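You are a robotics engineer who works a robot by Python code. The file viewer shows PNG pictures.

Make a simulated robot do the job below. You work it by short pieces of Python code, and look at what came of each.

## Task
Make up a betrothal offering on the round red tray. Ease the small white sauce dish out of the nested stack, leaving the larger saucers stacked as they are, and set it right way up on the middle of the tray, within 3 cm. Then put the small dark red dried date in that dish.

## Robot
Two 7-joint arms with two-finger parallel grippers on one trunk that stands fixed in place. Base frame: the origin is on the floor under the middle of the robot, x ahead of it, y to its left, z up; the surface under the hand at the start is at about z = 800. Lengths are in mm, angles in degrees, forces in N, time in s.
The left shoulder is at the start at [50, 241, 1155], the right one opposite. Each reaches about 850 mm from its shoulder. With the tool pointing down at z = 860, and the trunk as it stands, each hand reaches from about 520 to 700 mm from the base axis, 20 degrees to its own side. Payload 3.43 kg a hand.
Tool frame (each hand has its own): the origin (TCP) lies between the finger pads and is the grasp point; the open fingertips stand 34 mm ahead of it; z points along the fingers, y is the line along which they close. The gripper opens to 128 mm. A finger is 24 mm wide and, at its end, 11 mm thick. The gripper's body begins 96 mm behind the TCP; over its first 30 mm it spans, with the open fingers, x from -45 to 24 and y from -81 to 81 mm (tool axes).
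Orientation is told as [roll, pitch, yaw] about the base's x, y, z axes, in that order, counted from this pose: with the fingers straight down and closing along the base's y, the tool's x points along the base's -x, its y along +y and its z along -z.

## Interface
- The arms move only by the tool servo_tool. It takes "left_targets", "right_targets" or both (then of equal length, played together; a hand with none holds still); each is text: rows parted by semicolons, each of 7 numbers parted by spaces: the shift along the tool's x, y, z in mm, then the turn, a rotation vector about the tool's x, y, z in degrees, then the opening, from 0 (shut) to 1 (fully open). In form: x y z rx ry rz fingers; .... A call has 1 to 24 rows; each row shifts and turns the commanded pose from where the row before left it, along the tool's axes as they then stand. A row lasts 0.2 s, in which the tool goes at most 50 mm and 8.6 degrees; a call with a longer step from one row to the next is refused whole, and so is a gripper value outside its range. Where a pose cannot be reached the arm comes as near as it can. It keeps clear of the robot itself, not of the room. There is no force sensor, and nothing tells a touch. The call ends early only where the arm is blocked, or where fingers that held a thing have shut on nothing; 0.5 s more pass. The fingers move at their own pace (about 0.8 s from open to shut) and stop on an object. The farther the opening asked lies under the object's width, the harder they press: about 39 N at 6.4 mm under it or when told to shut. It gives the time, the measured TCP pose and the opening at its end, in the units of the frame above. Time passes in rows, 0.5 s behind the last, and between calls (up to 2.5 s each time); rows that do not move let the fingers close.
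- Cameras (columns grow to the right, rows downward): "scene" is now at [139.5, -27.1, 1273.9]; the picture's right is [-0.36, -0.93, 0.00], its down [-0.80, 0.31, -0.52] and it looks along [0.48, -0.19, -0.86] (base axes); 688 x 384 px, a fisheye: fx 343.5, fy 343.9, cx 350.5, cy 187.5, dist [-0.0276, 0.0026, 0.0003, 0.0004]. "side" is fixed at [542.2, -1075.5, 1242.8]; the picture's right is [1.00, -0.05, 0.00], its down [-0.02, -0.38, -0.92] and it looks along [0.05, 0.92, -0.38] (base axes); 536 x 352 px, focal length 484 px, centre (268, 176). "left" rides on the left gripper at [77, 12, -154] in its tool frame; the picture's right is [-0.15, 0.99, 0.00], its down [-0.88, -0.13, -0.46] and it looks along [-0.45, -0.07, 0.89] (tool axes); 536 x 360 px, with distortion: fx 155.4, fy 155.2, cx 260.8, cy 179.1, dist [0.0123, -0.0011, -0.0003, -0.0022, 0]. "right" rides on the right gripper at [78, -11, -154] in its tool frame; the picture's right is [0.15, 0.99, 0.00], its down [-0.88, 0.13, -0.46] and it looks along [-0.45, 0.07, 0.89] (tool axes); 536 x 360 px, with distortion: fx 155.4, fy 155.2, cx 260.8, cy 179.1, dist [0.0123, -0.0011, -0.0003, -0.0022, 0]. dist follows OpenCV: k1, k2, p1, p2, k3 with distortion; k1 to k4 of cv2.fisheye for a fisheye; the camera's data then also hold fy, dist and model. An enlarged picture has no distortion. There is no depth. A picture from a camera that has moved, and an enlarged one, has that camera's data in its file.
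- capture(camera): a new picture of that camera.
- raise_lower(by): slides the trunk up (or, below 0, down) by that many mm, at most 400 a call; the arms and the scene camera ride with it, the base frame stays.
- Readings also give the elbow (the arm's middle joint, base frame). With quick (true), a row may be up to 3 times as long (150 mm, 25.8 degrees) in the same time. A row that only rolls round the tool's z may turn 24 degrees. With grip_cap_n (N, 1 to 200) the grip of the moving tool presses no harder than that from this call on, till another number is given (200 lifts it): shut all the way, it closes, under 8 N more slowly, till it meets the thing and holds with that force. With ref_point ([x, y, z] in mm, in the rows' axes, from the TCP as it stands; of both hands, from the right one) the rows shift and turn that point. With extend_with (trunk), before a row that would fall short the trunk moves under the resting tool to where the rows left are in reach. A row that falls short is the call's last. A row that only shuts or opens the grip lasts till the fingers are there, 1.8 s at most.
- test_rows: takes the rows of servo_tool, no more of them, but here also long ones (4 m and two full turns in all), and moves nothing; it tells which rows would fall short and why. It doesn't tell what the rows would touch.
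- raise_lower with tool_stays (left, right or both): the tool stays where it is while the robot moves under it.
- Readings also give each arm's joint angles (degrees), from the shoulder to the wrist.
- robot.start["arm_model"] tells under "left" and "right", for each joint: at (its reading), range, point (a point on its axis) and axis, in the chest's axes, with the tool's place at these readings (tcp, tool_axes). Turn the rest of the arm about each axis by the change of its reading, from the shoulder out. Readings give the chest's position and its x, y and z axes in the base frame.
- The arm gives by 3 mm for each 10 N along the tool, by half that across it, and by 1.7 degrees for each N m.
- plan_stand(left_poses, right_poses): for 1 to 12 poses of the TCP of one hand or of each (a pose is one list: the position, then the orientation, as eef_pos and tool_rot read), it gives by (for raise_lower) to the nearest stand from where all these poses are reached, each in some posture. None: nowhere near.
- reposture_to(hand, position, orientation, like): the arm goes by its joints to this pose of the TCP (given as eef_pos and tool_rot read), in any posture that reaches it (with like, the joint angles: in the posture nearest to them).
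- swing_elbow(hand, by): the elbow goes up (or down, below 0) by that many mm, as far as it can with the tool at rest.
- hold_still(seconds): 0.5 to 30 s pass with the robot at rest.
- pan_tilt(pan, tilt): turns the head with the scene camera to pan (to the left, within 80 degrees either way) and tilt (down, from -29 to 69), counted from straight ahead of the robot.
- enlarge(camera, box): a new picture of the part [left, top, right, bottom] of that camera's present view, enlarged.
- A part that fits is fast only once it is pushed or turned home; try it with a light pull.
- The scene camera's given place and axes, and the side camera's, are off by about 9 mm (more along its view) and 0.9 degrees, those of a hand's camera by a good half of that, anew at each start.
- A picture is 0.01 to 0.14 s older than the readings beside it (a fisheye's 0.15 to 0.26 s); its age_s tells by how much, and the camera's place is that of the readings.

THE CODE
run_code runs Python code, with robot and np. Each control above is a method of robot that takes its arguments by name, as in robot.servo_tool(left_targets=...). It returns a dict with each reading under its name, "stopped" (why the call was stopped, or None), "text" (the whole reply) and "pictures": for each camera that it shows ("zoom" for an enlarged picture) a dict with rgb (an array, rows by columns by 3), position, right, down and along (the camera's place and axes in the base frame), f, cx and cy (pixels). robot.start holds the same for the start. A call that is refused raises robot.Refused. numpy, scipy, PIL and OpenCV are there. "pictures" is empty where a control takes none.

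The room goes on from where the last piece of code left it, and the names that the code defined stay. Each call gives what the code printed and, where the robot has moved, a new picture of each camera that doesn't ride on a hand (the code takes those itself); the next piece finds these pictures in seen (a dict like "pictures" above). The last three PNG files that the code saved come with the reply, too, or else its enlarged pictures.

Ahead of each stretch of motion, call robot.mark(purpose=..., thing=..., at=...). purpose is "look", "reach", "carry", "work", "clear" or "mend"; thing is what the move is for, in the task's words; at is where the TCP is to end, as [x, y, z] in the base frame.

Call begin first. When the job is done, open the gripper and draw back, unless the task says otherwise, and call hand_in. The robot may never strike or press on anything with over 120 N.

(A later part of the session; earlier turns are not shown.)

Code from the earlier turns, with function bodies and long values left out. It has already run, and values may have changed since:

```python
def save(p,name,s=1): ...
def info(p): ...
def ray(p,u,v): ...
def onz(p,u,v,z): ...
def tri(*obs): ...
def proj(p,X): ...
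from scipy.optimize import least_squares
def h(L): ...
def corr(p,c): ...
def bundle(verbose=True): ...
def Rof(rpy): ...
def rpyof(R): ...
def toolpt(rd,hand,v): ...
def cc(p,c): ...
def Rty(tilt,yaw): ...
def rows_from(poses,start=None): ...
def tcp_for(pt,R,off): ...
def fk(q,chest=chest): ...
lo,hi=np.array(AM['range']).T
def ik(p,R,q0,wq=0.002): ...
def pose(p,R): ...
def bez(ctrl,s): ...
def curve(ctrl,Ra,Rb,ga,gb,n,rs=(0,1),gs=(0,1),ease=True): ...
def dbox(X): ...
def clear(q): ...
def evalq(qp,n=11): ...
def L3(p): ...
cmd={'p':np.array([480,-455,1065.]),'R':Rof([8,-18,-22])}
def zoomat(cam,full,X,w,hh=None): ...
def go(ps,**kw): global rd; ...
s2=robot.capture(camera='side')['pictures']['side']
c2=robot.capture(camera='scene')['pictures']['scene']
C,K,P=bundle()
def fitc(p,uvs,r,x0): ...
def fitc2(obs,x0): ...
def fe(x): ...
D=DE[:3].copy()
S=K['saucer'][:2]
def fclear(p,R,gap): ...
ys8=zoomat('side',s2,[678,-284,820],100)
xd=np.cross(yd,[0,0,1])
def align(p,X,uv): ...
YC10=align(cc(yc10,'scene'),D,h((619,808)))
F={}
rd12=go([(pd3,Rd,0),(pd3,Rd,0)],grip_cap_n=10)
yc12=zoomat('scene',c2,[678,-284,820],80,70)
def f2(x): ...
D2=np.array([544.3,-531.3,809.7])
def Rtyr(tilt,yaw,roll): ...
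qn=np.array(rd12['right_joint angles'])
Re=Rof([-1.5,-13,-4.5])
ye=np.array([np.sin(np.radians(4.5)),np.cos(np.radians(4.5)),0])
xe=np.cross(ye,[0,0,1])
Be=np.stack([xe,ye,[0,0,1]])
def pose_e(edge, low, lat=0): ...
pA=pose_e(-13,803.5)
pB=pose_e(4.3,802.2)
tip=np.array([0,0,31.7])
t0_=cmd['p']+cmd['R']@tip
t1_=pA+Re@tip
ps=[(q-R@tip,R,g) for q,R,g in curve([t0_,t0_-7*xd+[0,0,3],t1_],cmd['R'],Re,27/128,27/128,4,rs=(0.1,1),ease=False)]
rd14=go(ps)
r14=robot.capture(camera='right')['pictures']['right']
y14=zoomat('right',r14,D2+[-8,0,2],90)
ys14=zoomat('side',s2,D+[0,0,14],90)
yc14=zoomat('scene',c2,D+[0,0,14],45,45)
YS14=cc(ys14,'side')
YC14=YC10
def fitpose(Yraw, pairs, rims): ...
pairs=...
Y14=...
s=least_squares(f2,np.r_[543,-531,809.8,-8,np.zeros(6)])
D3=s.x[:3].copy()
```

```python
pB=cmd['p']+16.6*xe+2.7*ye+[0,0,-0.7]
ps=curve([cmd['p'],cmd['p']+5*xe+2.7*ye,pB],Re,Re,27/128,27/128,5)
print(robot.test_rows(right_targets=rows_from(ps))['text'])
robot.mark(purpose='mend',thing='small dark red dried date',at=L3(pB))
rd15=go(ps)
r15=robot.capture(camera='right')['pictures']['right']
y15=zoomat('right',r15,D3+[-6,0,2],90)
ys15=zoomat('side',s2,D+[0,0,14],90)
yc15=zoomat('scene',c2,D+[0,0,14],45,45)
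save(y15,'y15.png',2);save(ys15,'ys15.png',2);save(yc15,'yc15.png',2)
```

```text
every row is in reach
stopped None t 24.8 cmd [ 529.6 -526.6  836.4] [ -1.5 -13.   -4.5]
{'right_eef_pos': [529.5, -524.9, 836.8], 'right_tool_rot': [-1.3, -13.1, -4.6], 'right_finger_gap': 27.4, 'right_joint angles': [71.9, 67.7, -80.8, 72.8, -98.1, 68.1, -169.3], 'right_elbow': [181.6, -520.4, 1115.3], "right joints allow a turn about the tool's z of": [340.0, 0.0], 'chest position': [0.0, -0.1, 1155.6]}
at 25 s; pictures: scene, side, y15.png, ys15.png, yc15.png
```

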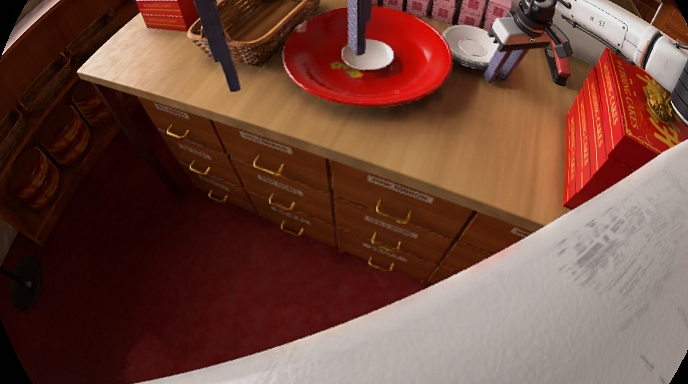

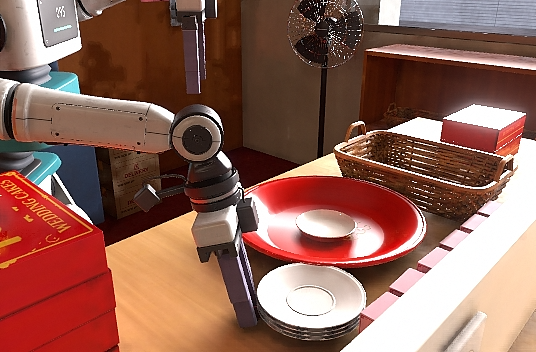

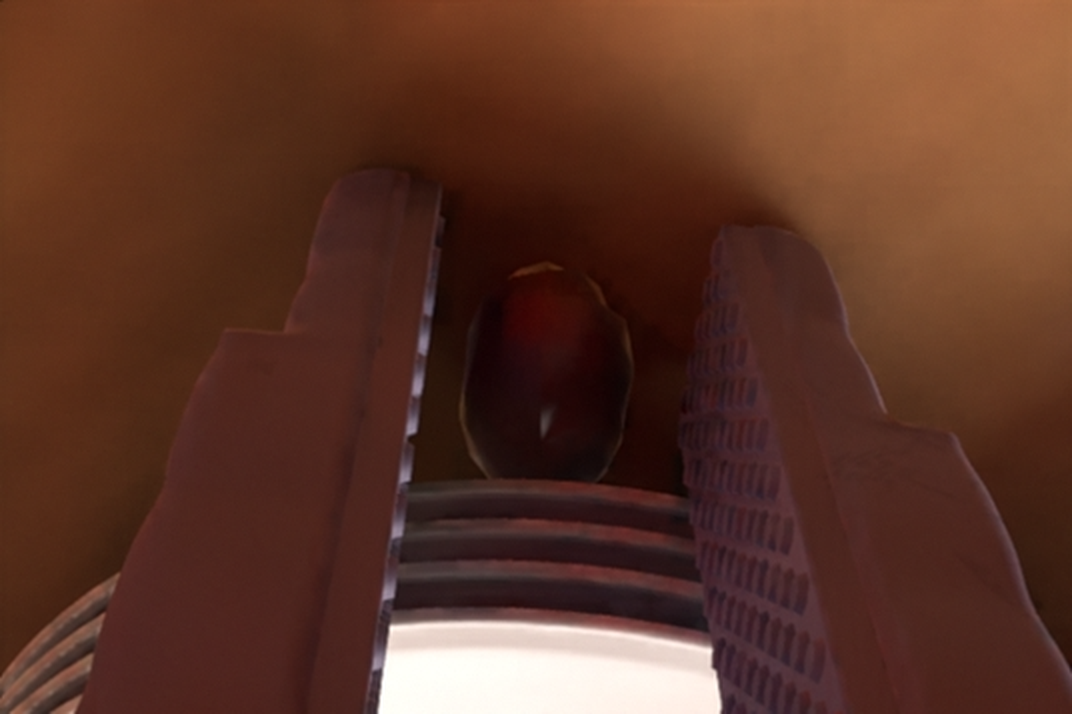

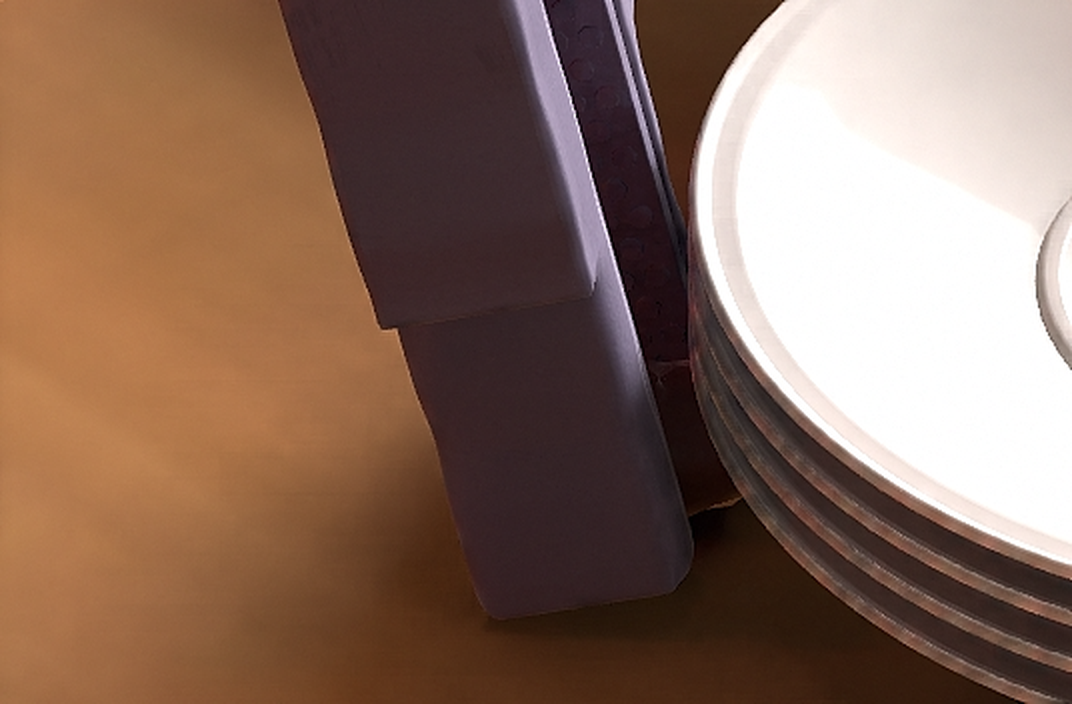

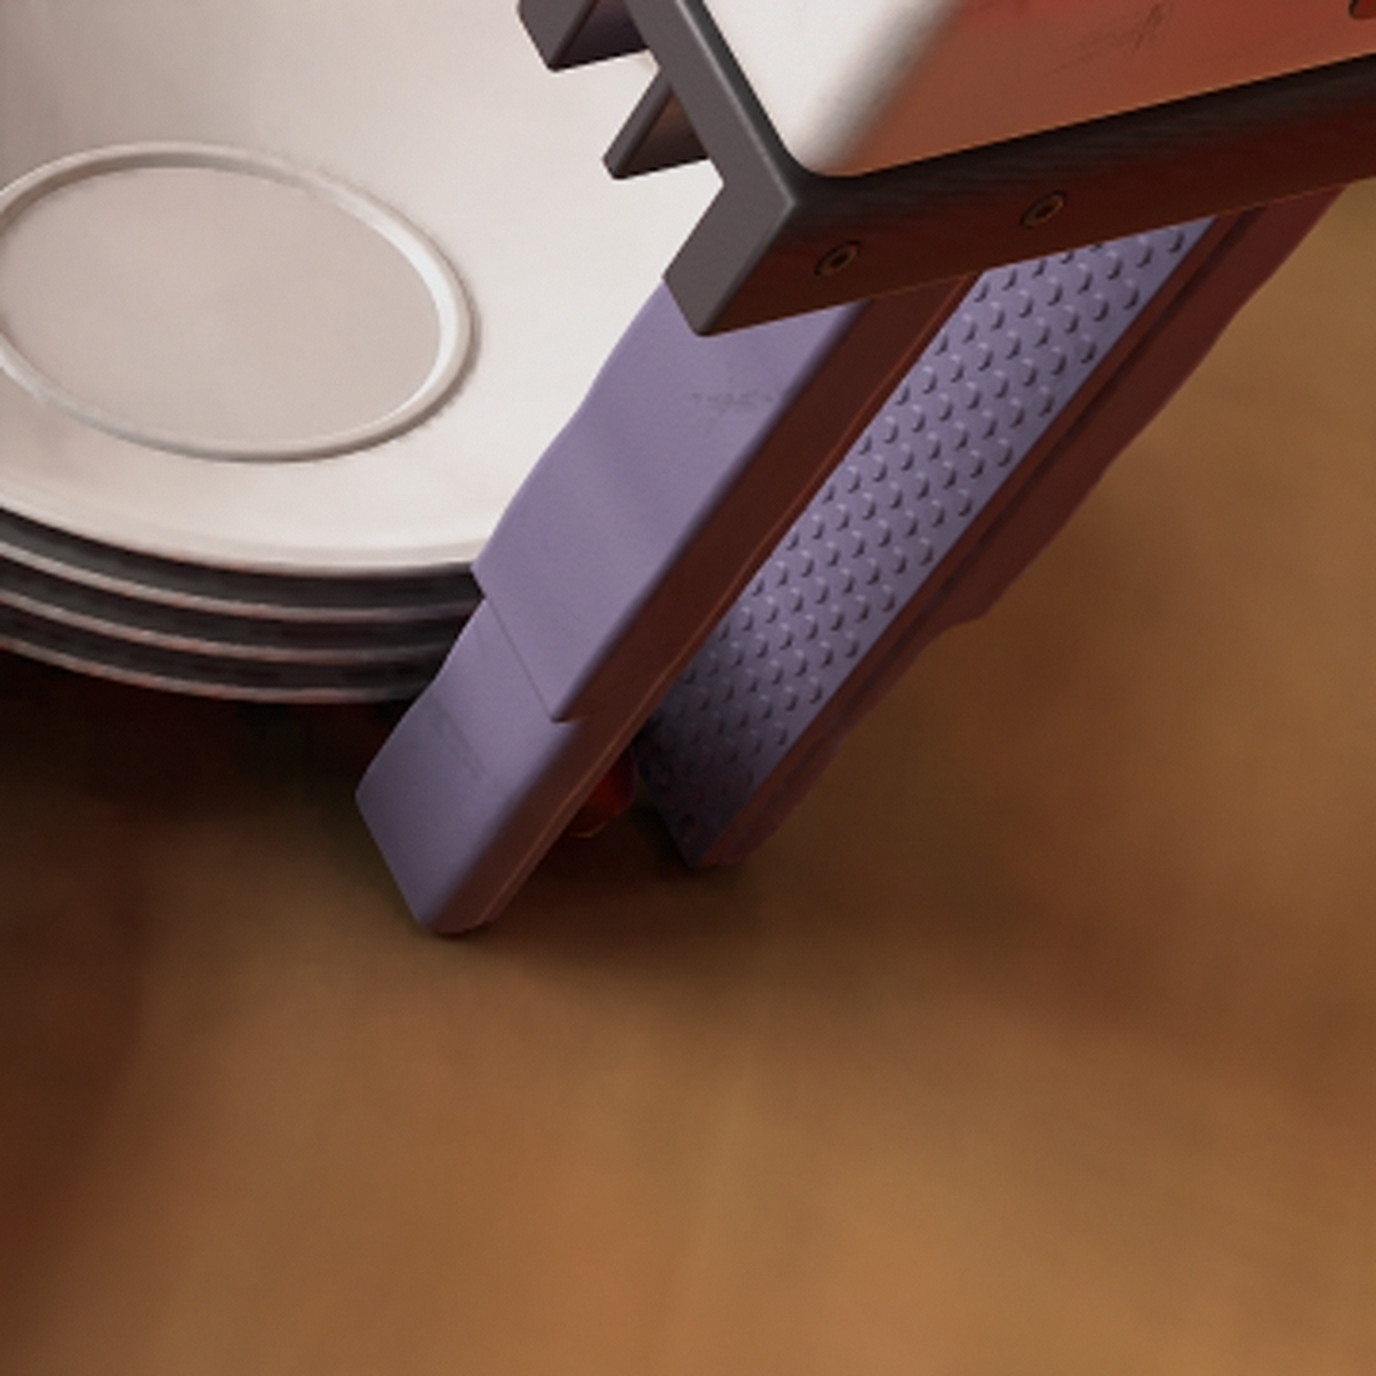

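```python
robot.mark(purpose='mend',thing='small dark red dried date',at=L3(cmd['p']))
rd16=go([(cmd['p'],Re,0),(cmd['p'],Re,0)],grip_cap_n=6)
y16=zoomat('right',r15,D3+[-6,0,2],90)
ys16=zoomat('side',s2,D+[0,0,14],90)
save(y16,'y16.png',2);save(ys16,'ys16.png',2)
```

```text
stopped None t 26.3 cmd [ 529.6 -526.6  836.4] [ -1.5 -13.   -4.5]
{'right_eef_pos': [529.6, -524.6, 836.8], 'right_tool_rot': [-1.3, -13.2, -4.6], 'right_finger_gap': 16.1, 'right_joint angles': [71.9, 67.7, -80.8, 72.8, -98.2, 68.1, -169.2], 'right_elbow': [181.6, -520.4, 1115.3], "right joints allow a turn about the tool's z of": [340.0, 0.0], 'chest position': [0.0, -0.1, 1155.6]}
at 26 s; pictures: scene, side, y16.png, ys16.png
```

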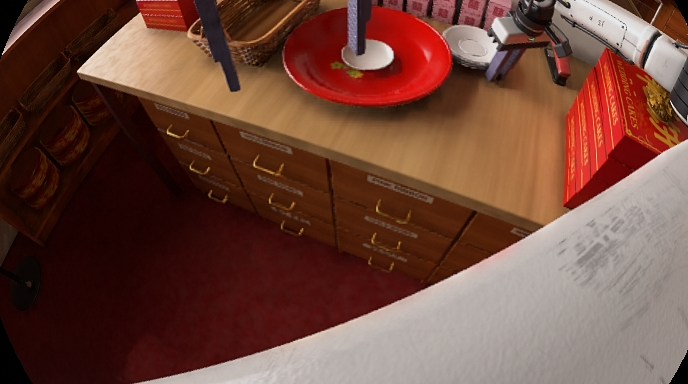

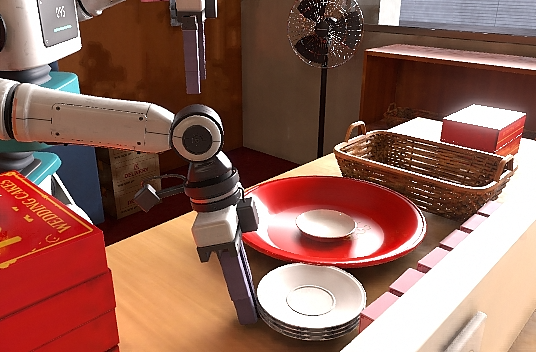

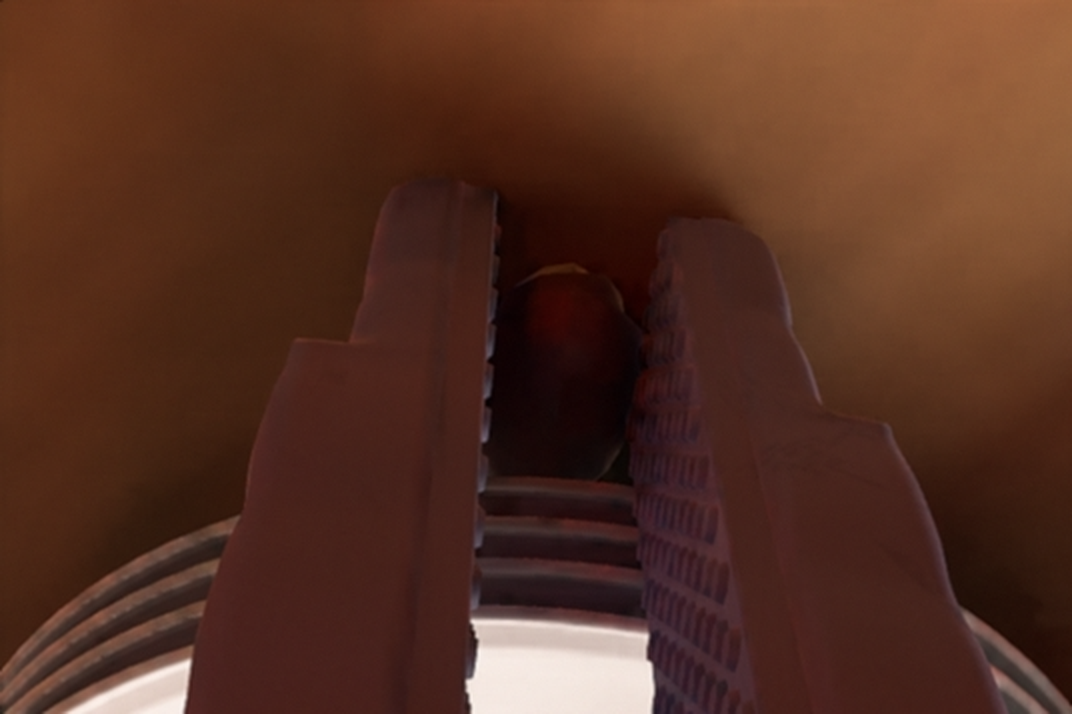

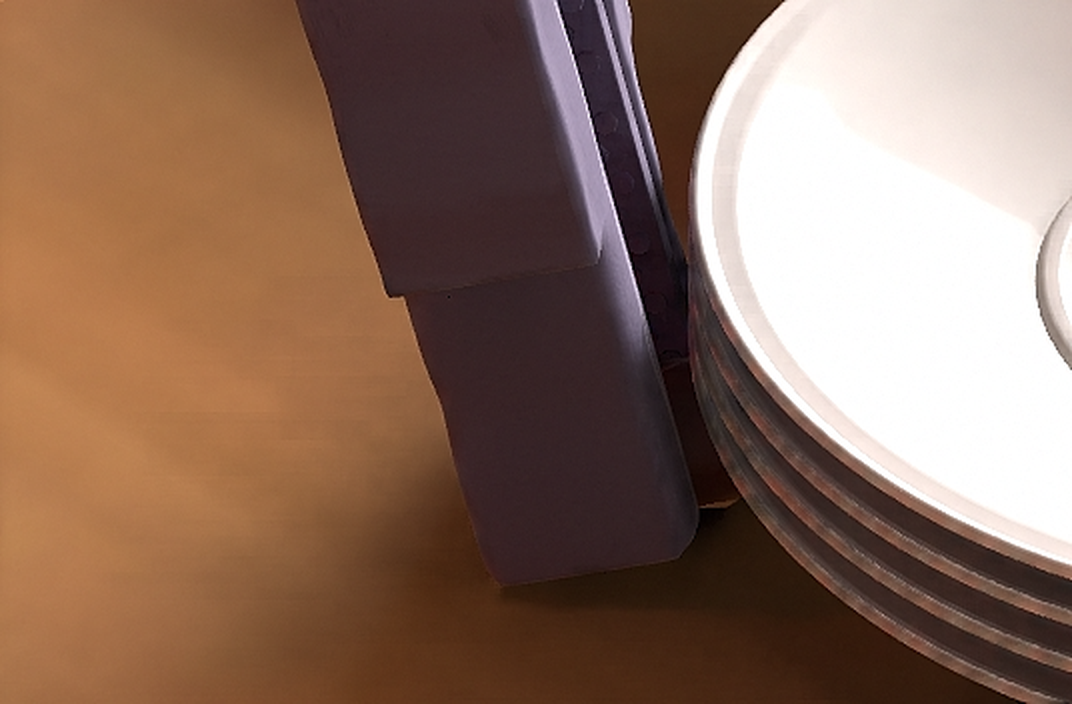

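```python
pB=cmd['p'].copy();pC=pB-26*xe+[0,0,14]
robot.mark(purpose='carry',thing='small dark red dried date',at=L3(pC))
rd17=go(curve([pB,pB-16*xe+[0,0,1],pB-25*xe+[0,0,2],pC],Re,Re,0,0,5))
r17=robot.capture(camera='right')['pictures']['right']
y17=zoomat('right',r17,D3+pC-pB+[-6,0,2],90)
ys17=zoomat('side',s2,D+[0,0,14],90)
save(y17,'y17.png',2);save(ys17,'ys17.png',2)
dnow=fitc2([(cc(ys8,'side'),h([(224,370),(240,320),(300,272),(400,238),(650,245),(760,280),(835,335),(867,405),(835,468),(760,505),(650,527),(520,528),(380,500),(270,443)])),
(cc(yc12,'scene'),np.array([(135,378),(150,325),(185,291),(360,243),(450,260),(520,303),(554,370),(535,440),(470,490),(360,516),(260,507),(180,465)],float))],[678,-284,820,56]);print(dnow,K['tray'])
```

```text
stopped None t 27.6 cmd [ 503.7 -524.6  850.4] [ -1.5 -13.   -4.5]
{'right_eef_pos': [504.0, -524.2, 850.7], 'right_tool_rot': [-1.5, -13.2, -4.6], 'right_finger_gap': 16.1, 'right_joint angles': [72.0, 73.2, -80.3, 80.8, -98.4, 69.2, -166.6], 'right_elbow': [152.7, -535.4, 1124.5], "right joints allow a turn about the tool's z of": [340.0, 0.0], 'chest position': [-0.1, -0.1, 1155.6]}
(array([ 678.4, -284.7,  817.7,   55.9]), np.float64(0.7517054064654165)) [ 677.9 -284.3  837.9  179.1]
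at 28 s; pictures: scene, side, y17.png, ys17.png
```

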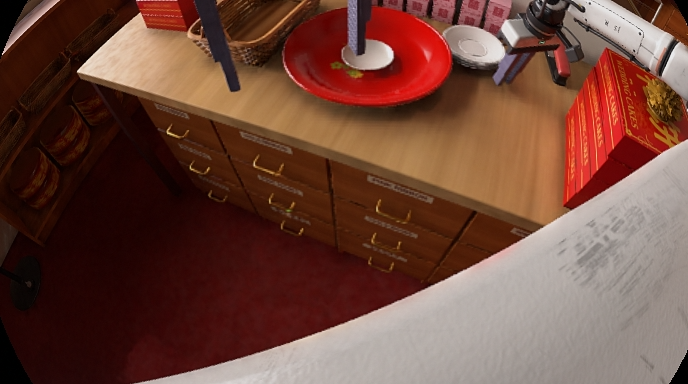

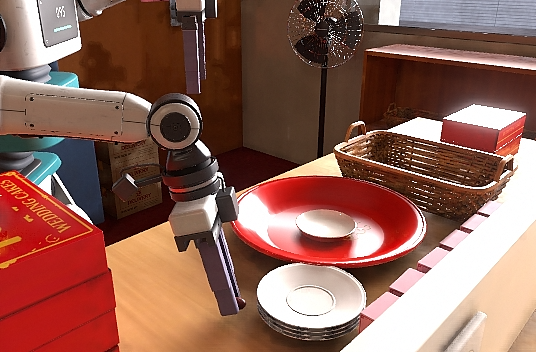

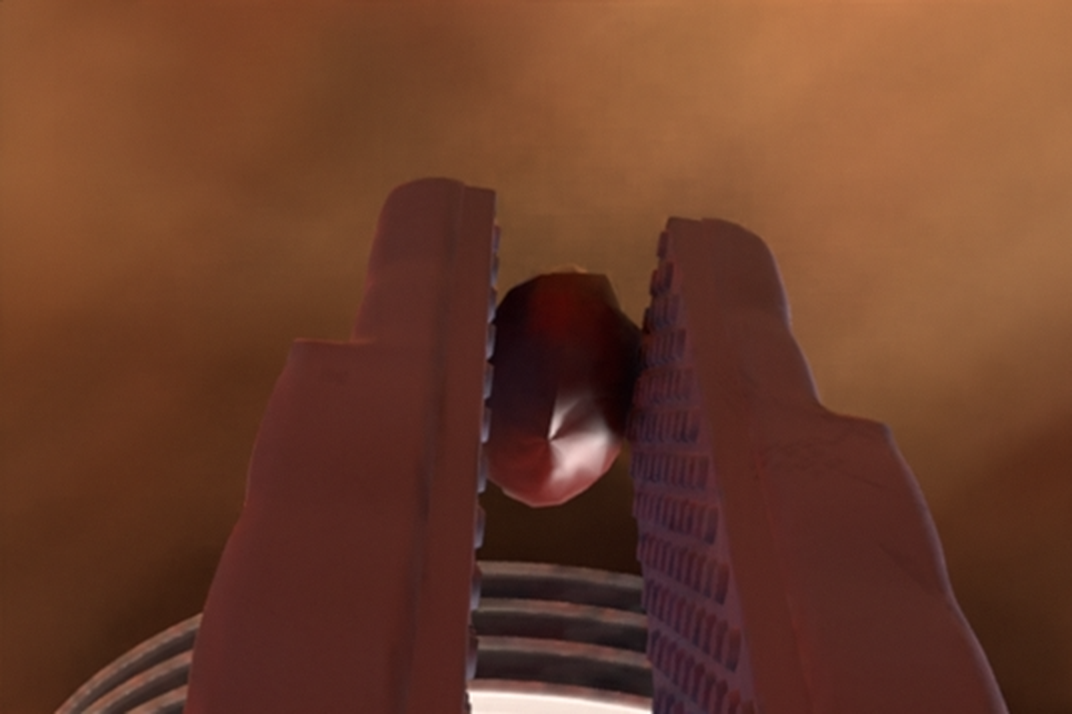

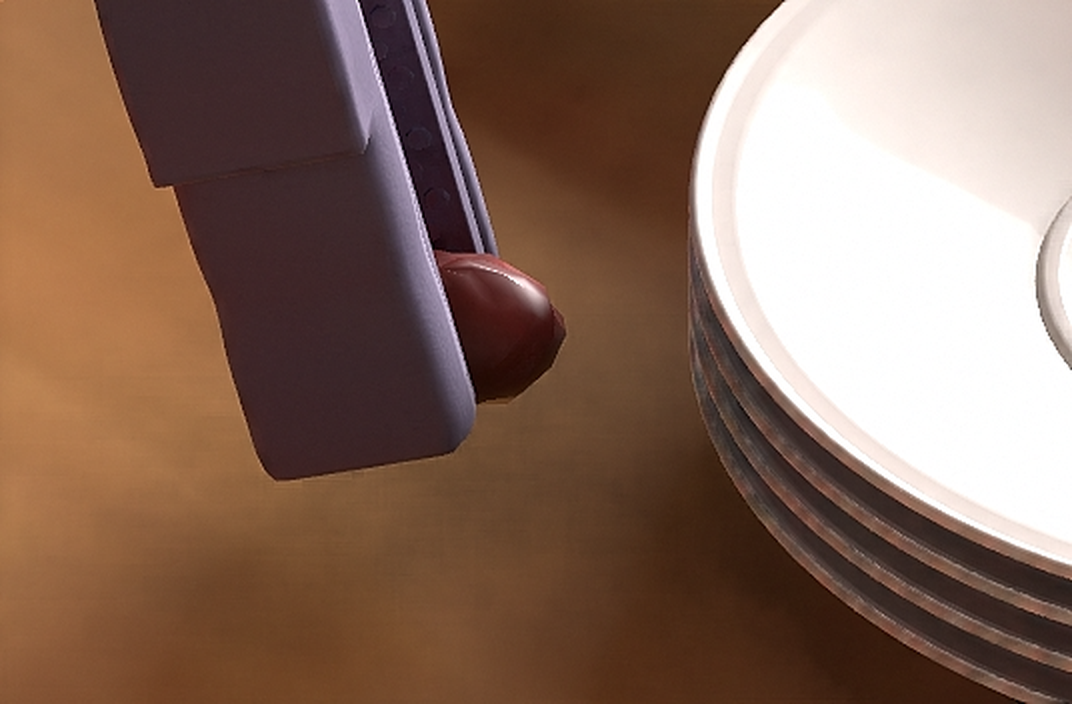

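```python
Rp=Rty(11,-7);daoff=np.array([-7.5,0,29.3])
pp=tcp_for([678.4,-284.5,809.7+7.3],Rp,daoff)
ps=curve([cmd['p'],cmd['p']+[-5,40,105],pp+[-22,-30,105],pp+[0,0,3]],Re,Rp,0,0,14,rs=(0.05,0.8))+[(pp,Rp,0)]
for p,R,g in ps:
    dc=p+R@daoff;print(dc,'r tray',np.linalg.norm(dc[:2]-K['tray'][:2]).round(),'r stack',np.linalg.norm(dc[:2]-S).round())
print(robot.test_rows(right_targets=rows_from(ps))['text'])
```

```text
[ 517.4 -522.6  832.3] r tray 287.0 r stack 105.0
[ 518.9 -514.7  846.2] r tray 280.0 r stack 104.0
[ 524.  -501.1  862.6] r tray 266.0 r stack 101.0
[ 534.2 -481.4  878.3] r tray 244.0 r stack 98.0
[ 549.2 -456.8  890.4] r tray 215.0 r stack 100.0
[ 567.9 -429.2  897.5] r tray 182.0 r stack 110.0
[ 588.7 -400.3  899.3] r tray 146.0 r stack 129.0
[ 610.  -372.   895.7] r tray 111.0 r stack 153.0
[ 630.2 -345.8  887.1] r tray 78.0 r stack 179.0
[ 647.9 -323.3  874.3] r tray 49.0 r stack 203.0
[ 661.7 -305.9  858.6] r tray 27.0 r stack 222.0
[ 671.  -294.2  842.5] r tray 12.0 r stack 236.0
[ 676.1 -287.5  828.8] r tray 4.0 r stack 243.0
[ 678.4 -284.5  820. ] r tray 1.0 r stack 247.0
[ 678.4 -284.5  817. ] r tray 1.0 r stack 247.0
every row is in reach
at 28 s; pictures: scene, side
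```

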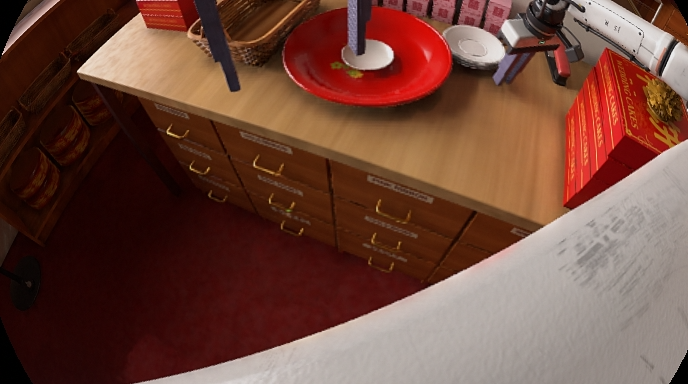

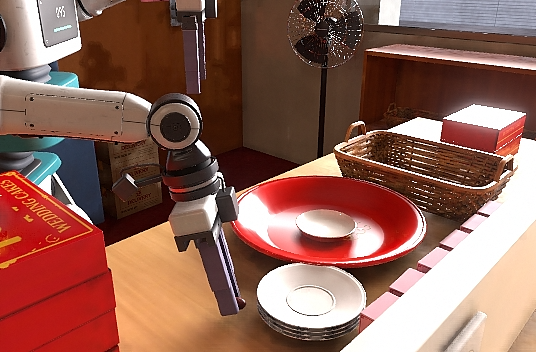

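```python
robot.mark(purpose='carry',thing='small dark red dried date',at=L3(pp))
rd18=go(ps)
r18=robot.capture(camera='right')['pictures']['right']
y18=zoomat('right',r18,[674,-284,818],180)
ys18=zoomat('side',s2,[678,-284,820],100)
yc18=zoomat('scene',c2,[678,-284,820],80,70)
save(y18,'y18.png',2);save(ys18,'ys18.png',2);save(yc18,'yc18.png',1)
```

```text
stopped None t 31.0 cmd [ 665.5 -282.9  844.3] [ -0. -11.  -7.]
{'right_eef_pos': [665.7, -282.0, 844.7], 'right_tool_rot': [0.1, -11.2, -7.1], 'right_finger_gap': 16.1, 'right_joint angles': [79.4, 26.2, -82.8, 46.4, -103.8, 75.2, -152.1], 'right_elbow': [334.9, -361.5, 1102.3], "right joints allow a turn about the tool's z of": [330.0, -20.0], 'chest position': [-0.8, 0.2, 1154.6]}
at 31 s; pictures: scene, side, y18.png, ys18.png, yc18.png
```

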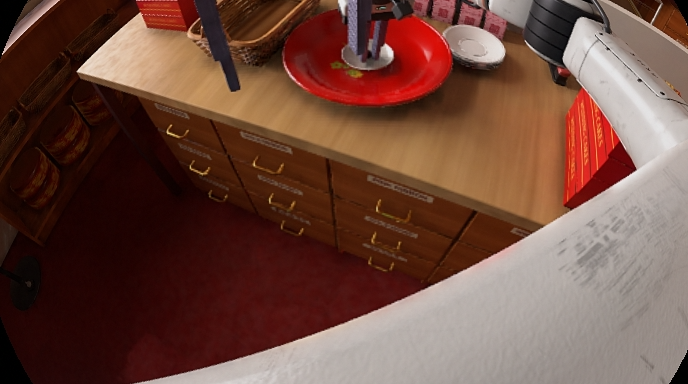

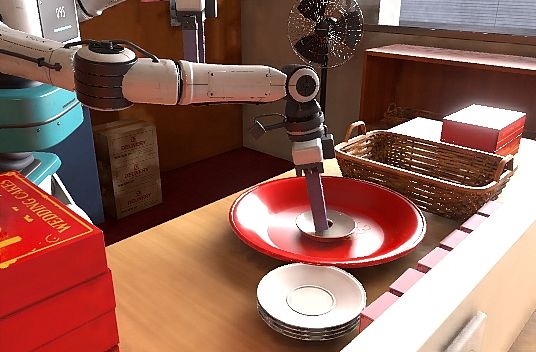

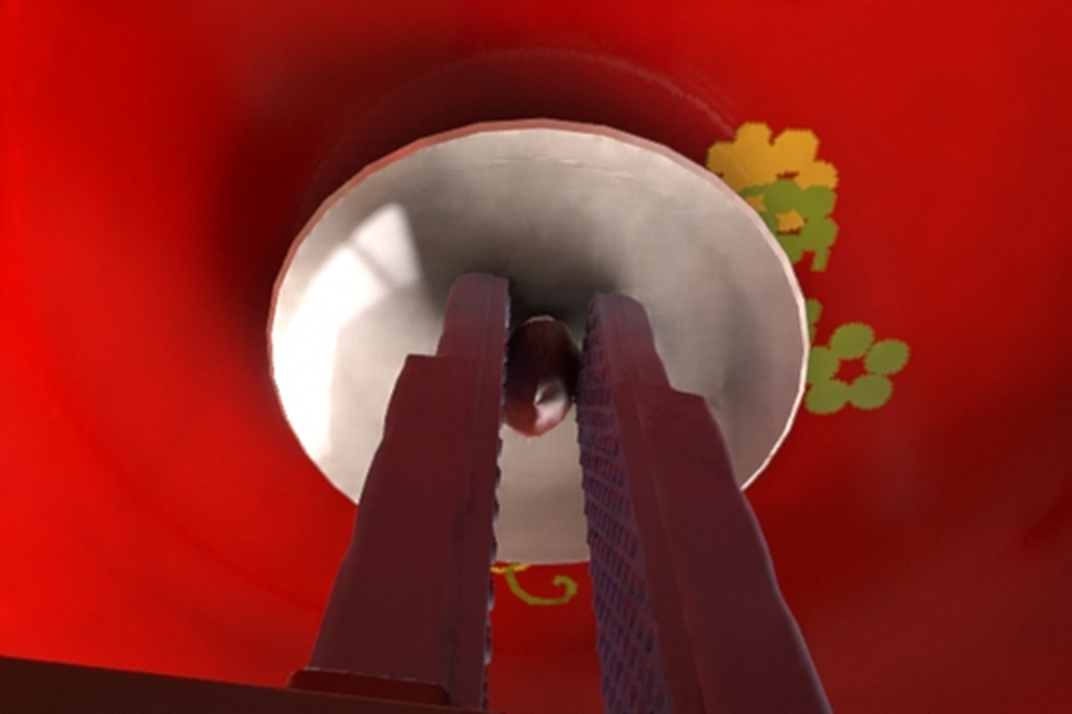

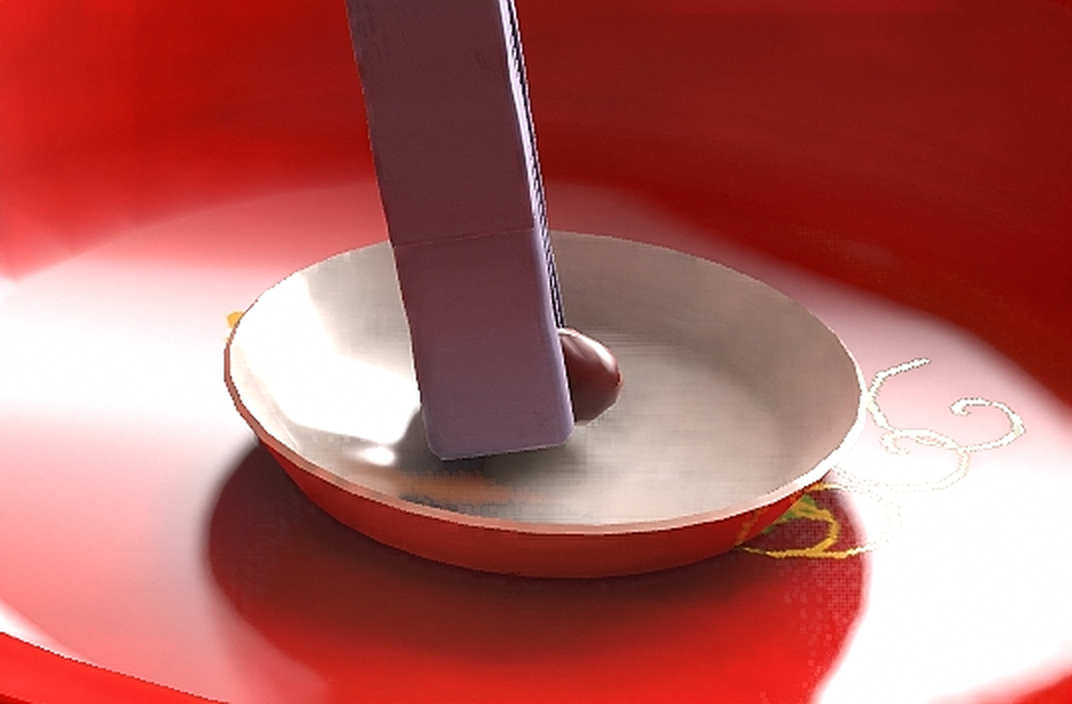

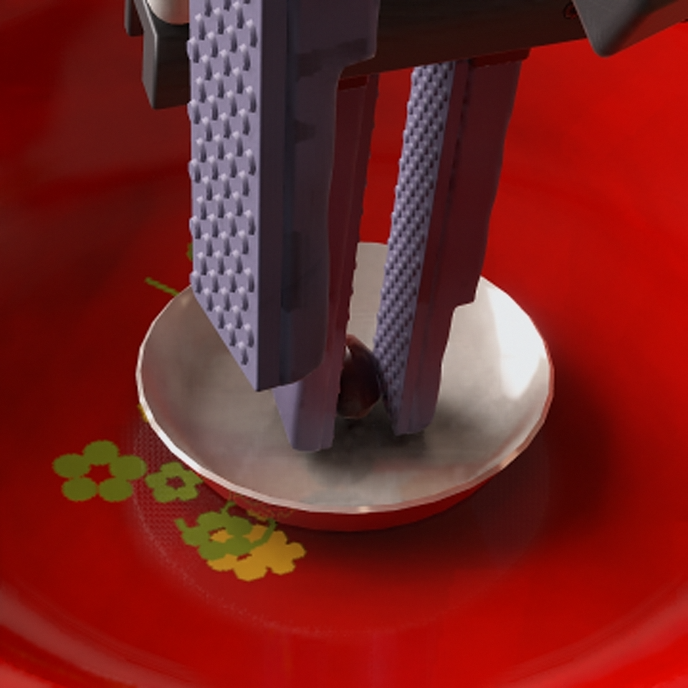

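```python
pq=cmd['p']+[0,0,-1.6]
robot.mark(purpose='carry',thing='small dark red dried date',at=L3(pq))
go([(pq,Rp,0)])
pend=pq+[-105,-50,150]
ps=[(pq,Rp,30/128),(pq,Rp,30/128)]+curve([pq,pq+[-10,0,75],pend],Rp,Rp,30/128,1,8,gs=(0.25,0.9))
t=robot.test_rows(right_targets=rows_from(ps))['text'];print(t)
robot.mark(purpose='clear',thing='small dark red dried date',at=L3(pend))
rd19=go(ps)
r19=robot.capture(camera='right')['pictures']['right']
ys19=robot.enlarge(camera='side',box=[200,170,460,345])['pictures']['zoom']
yc19=robot.enlarge(camera='scene',box=[270,0,520,120])['pictures']['zoom']
save(r19,'r19.png',2);save(ys19,'ys19.png',2);save(yc19,'yc19.png',2)
```

```text
stopped None t 31.4 cmd [ 665.5 -282.9  842.7] [ -0. -11.  -7.]
{'right_eef_pos': [665.6, -282.5, 844.6], 'right_tool_rot': [0.1, -11.3, -7.2], 'right_finger_gap': 16.1, 'right_joint angles': [79.4, 26.2, -82.8, 46.4, -103.9, 75.1, -152.1], 'right_elbow': [331.3, -358.3, 1104.9], "right joints allow a turn about the tool's z of": [330.0, -20.0], 'chest position': [-0.9, 0.2, 1154.6]}
every row is in reach
stopped None t 34.2 cmd [ 560.5 -332.9  992.7] [ -0. -11.  -7.]
{'right_eef_pos': [560.5, -330.1, 992.5], 'right_tool_rot': [0.2, -11.0, -7.1], 'right_finger_gap': 128.0, 'right_joint angles': [90.6, 51.0, -78.1, 84.6, -97.8, 93.7, -140.4], 'right_elbow': [260.4, -470.1, 1161.2], "right joints allow a turn about the tool's z of": [310.0, -30.0], 'chest position': [-0.6, 0.0, 1154.6]}
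at 34 s; pictures: scene, side, r19.png, ys19.png, yc19.png
```

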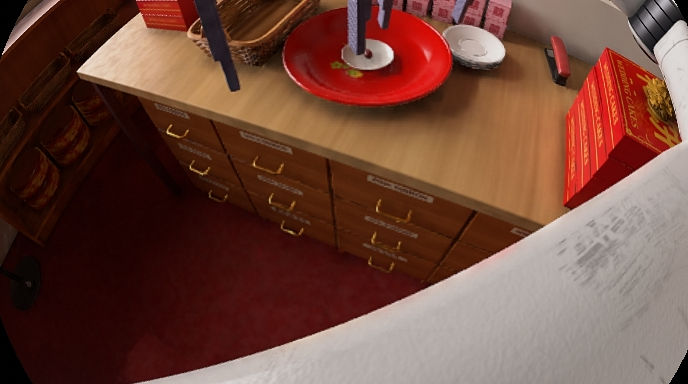

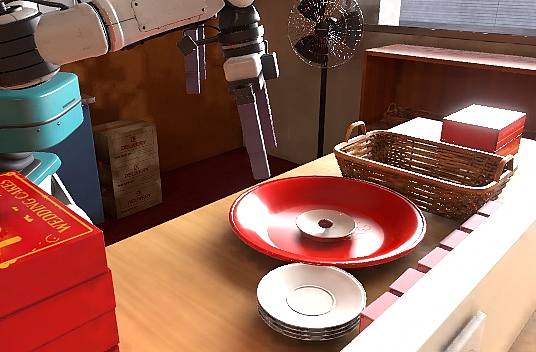

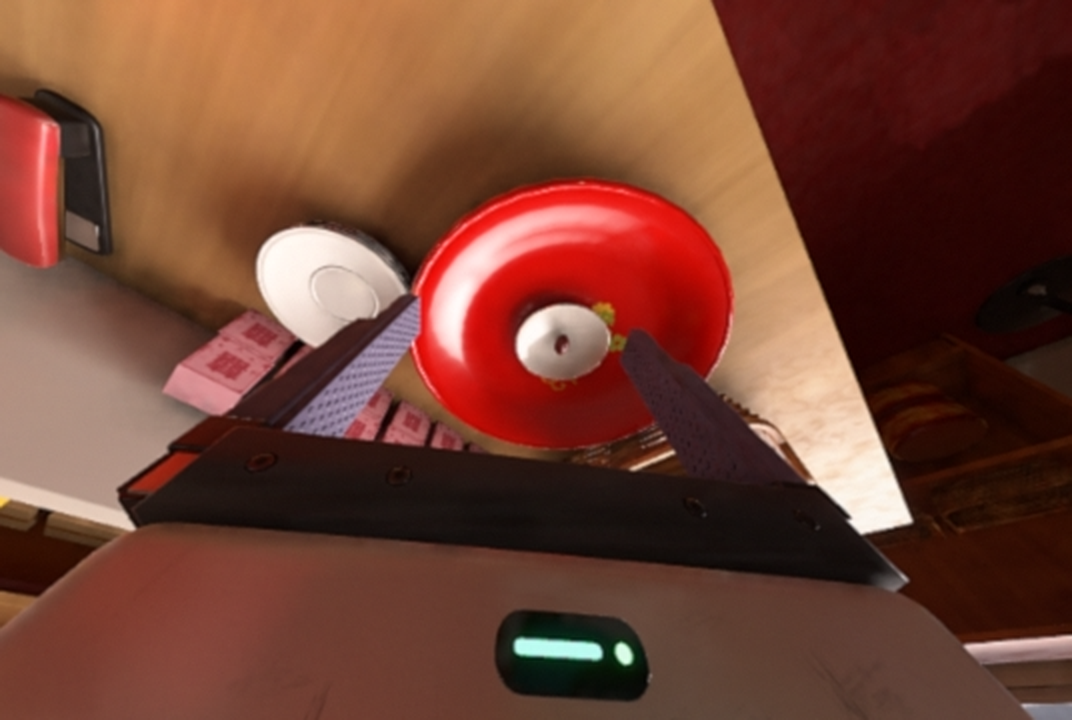

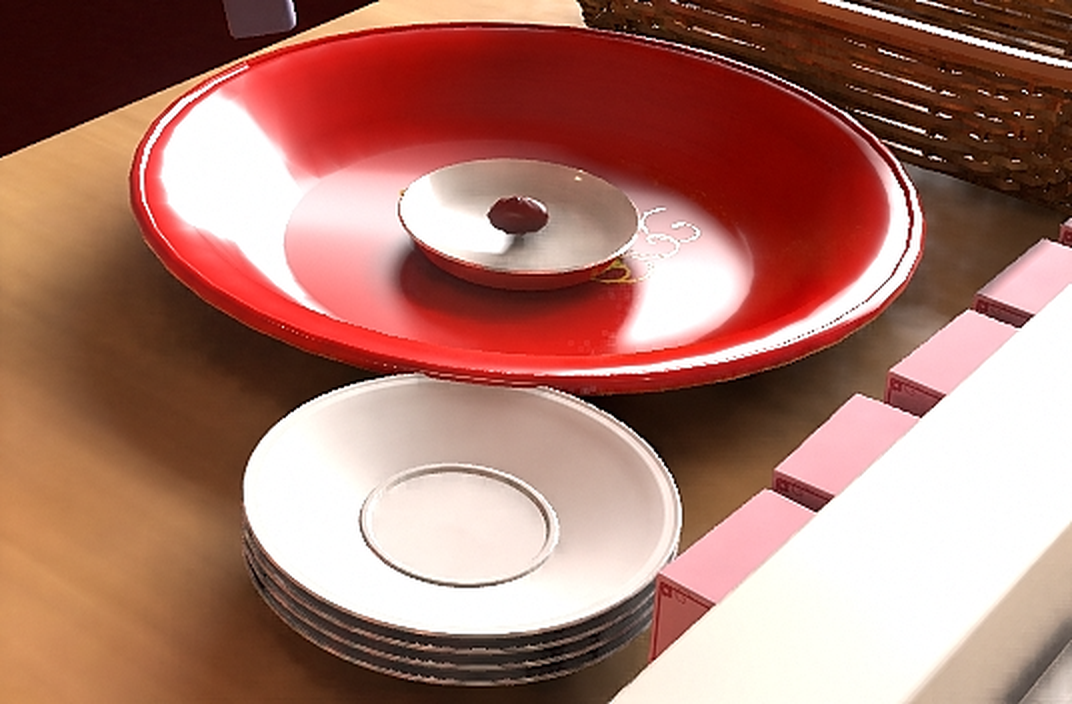

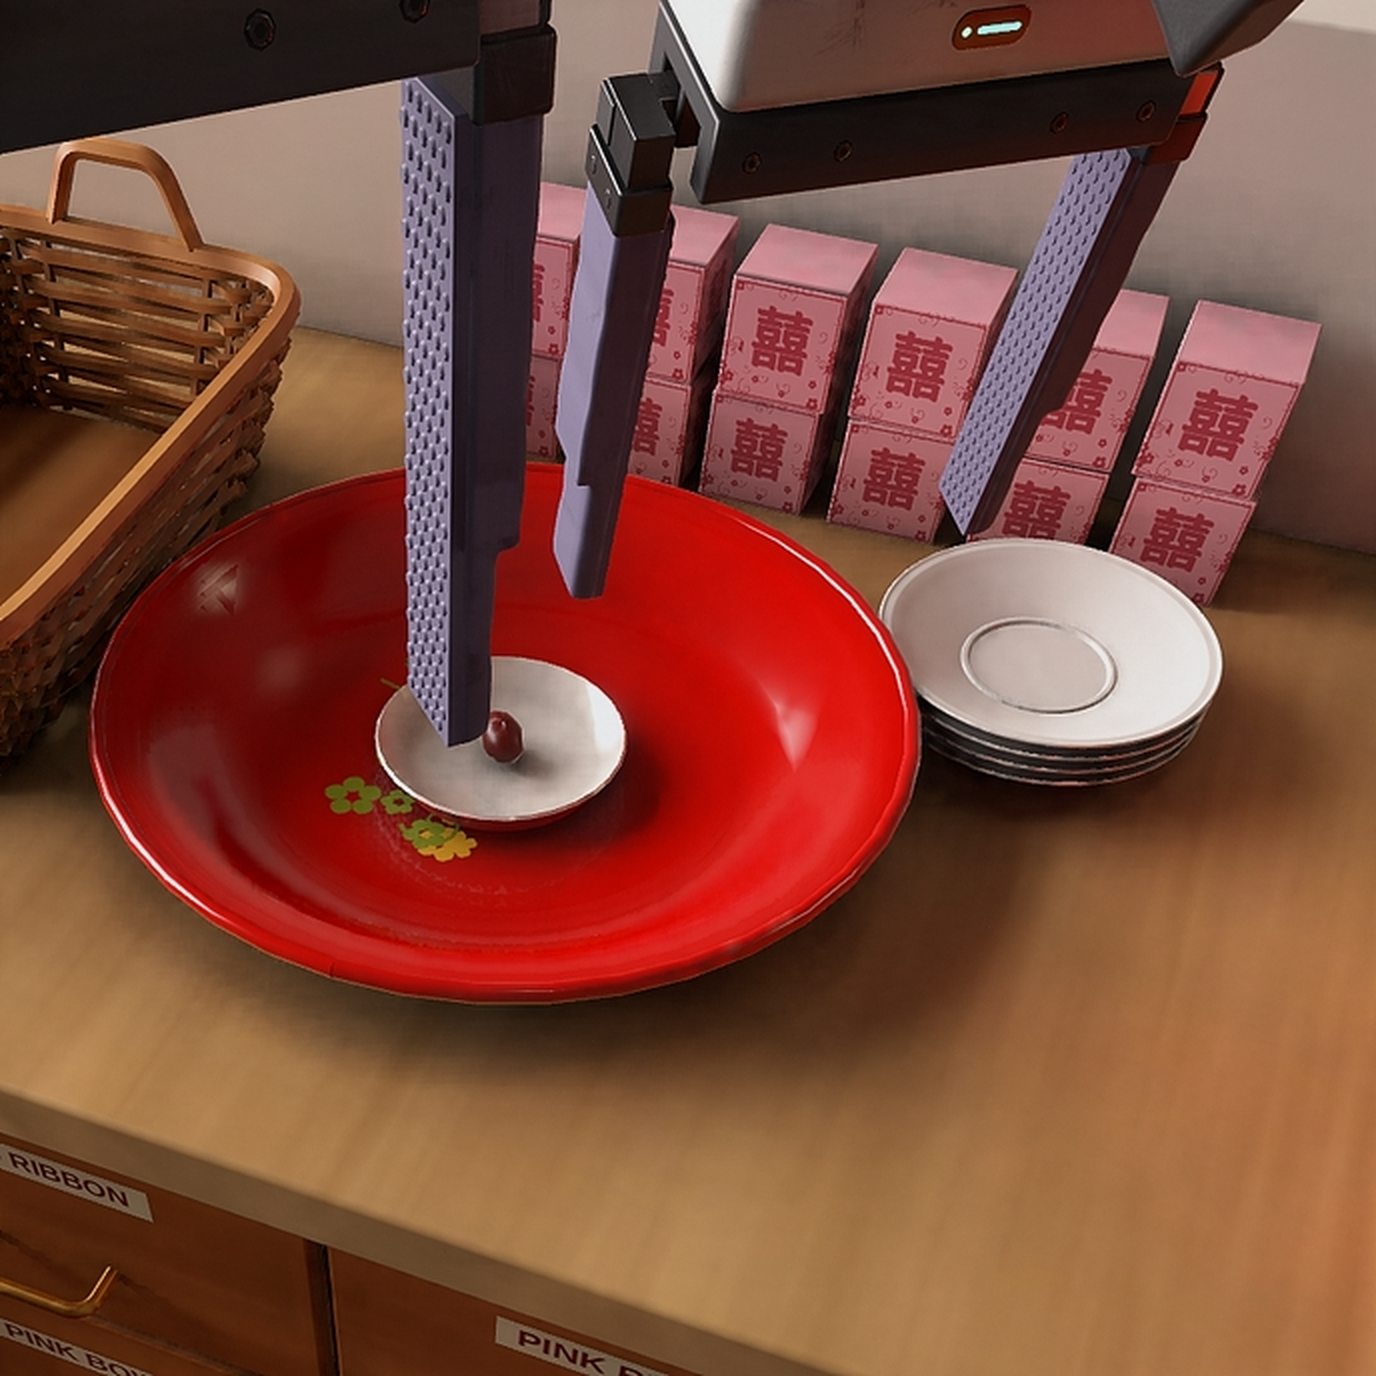

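Request:
hand_in()

```text
Handed in.
```

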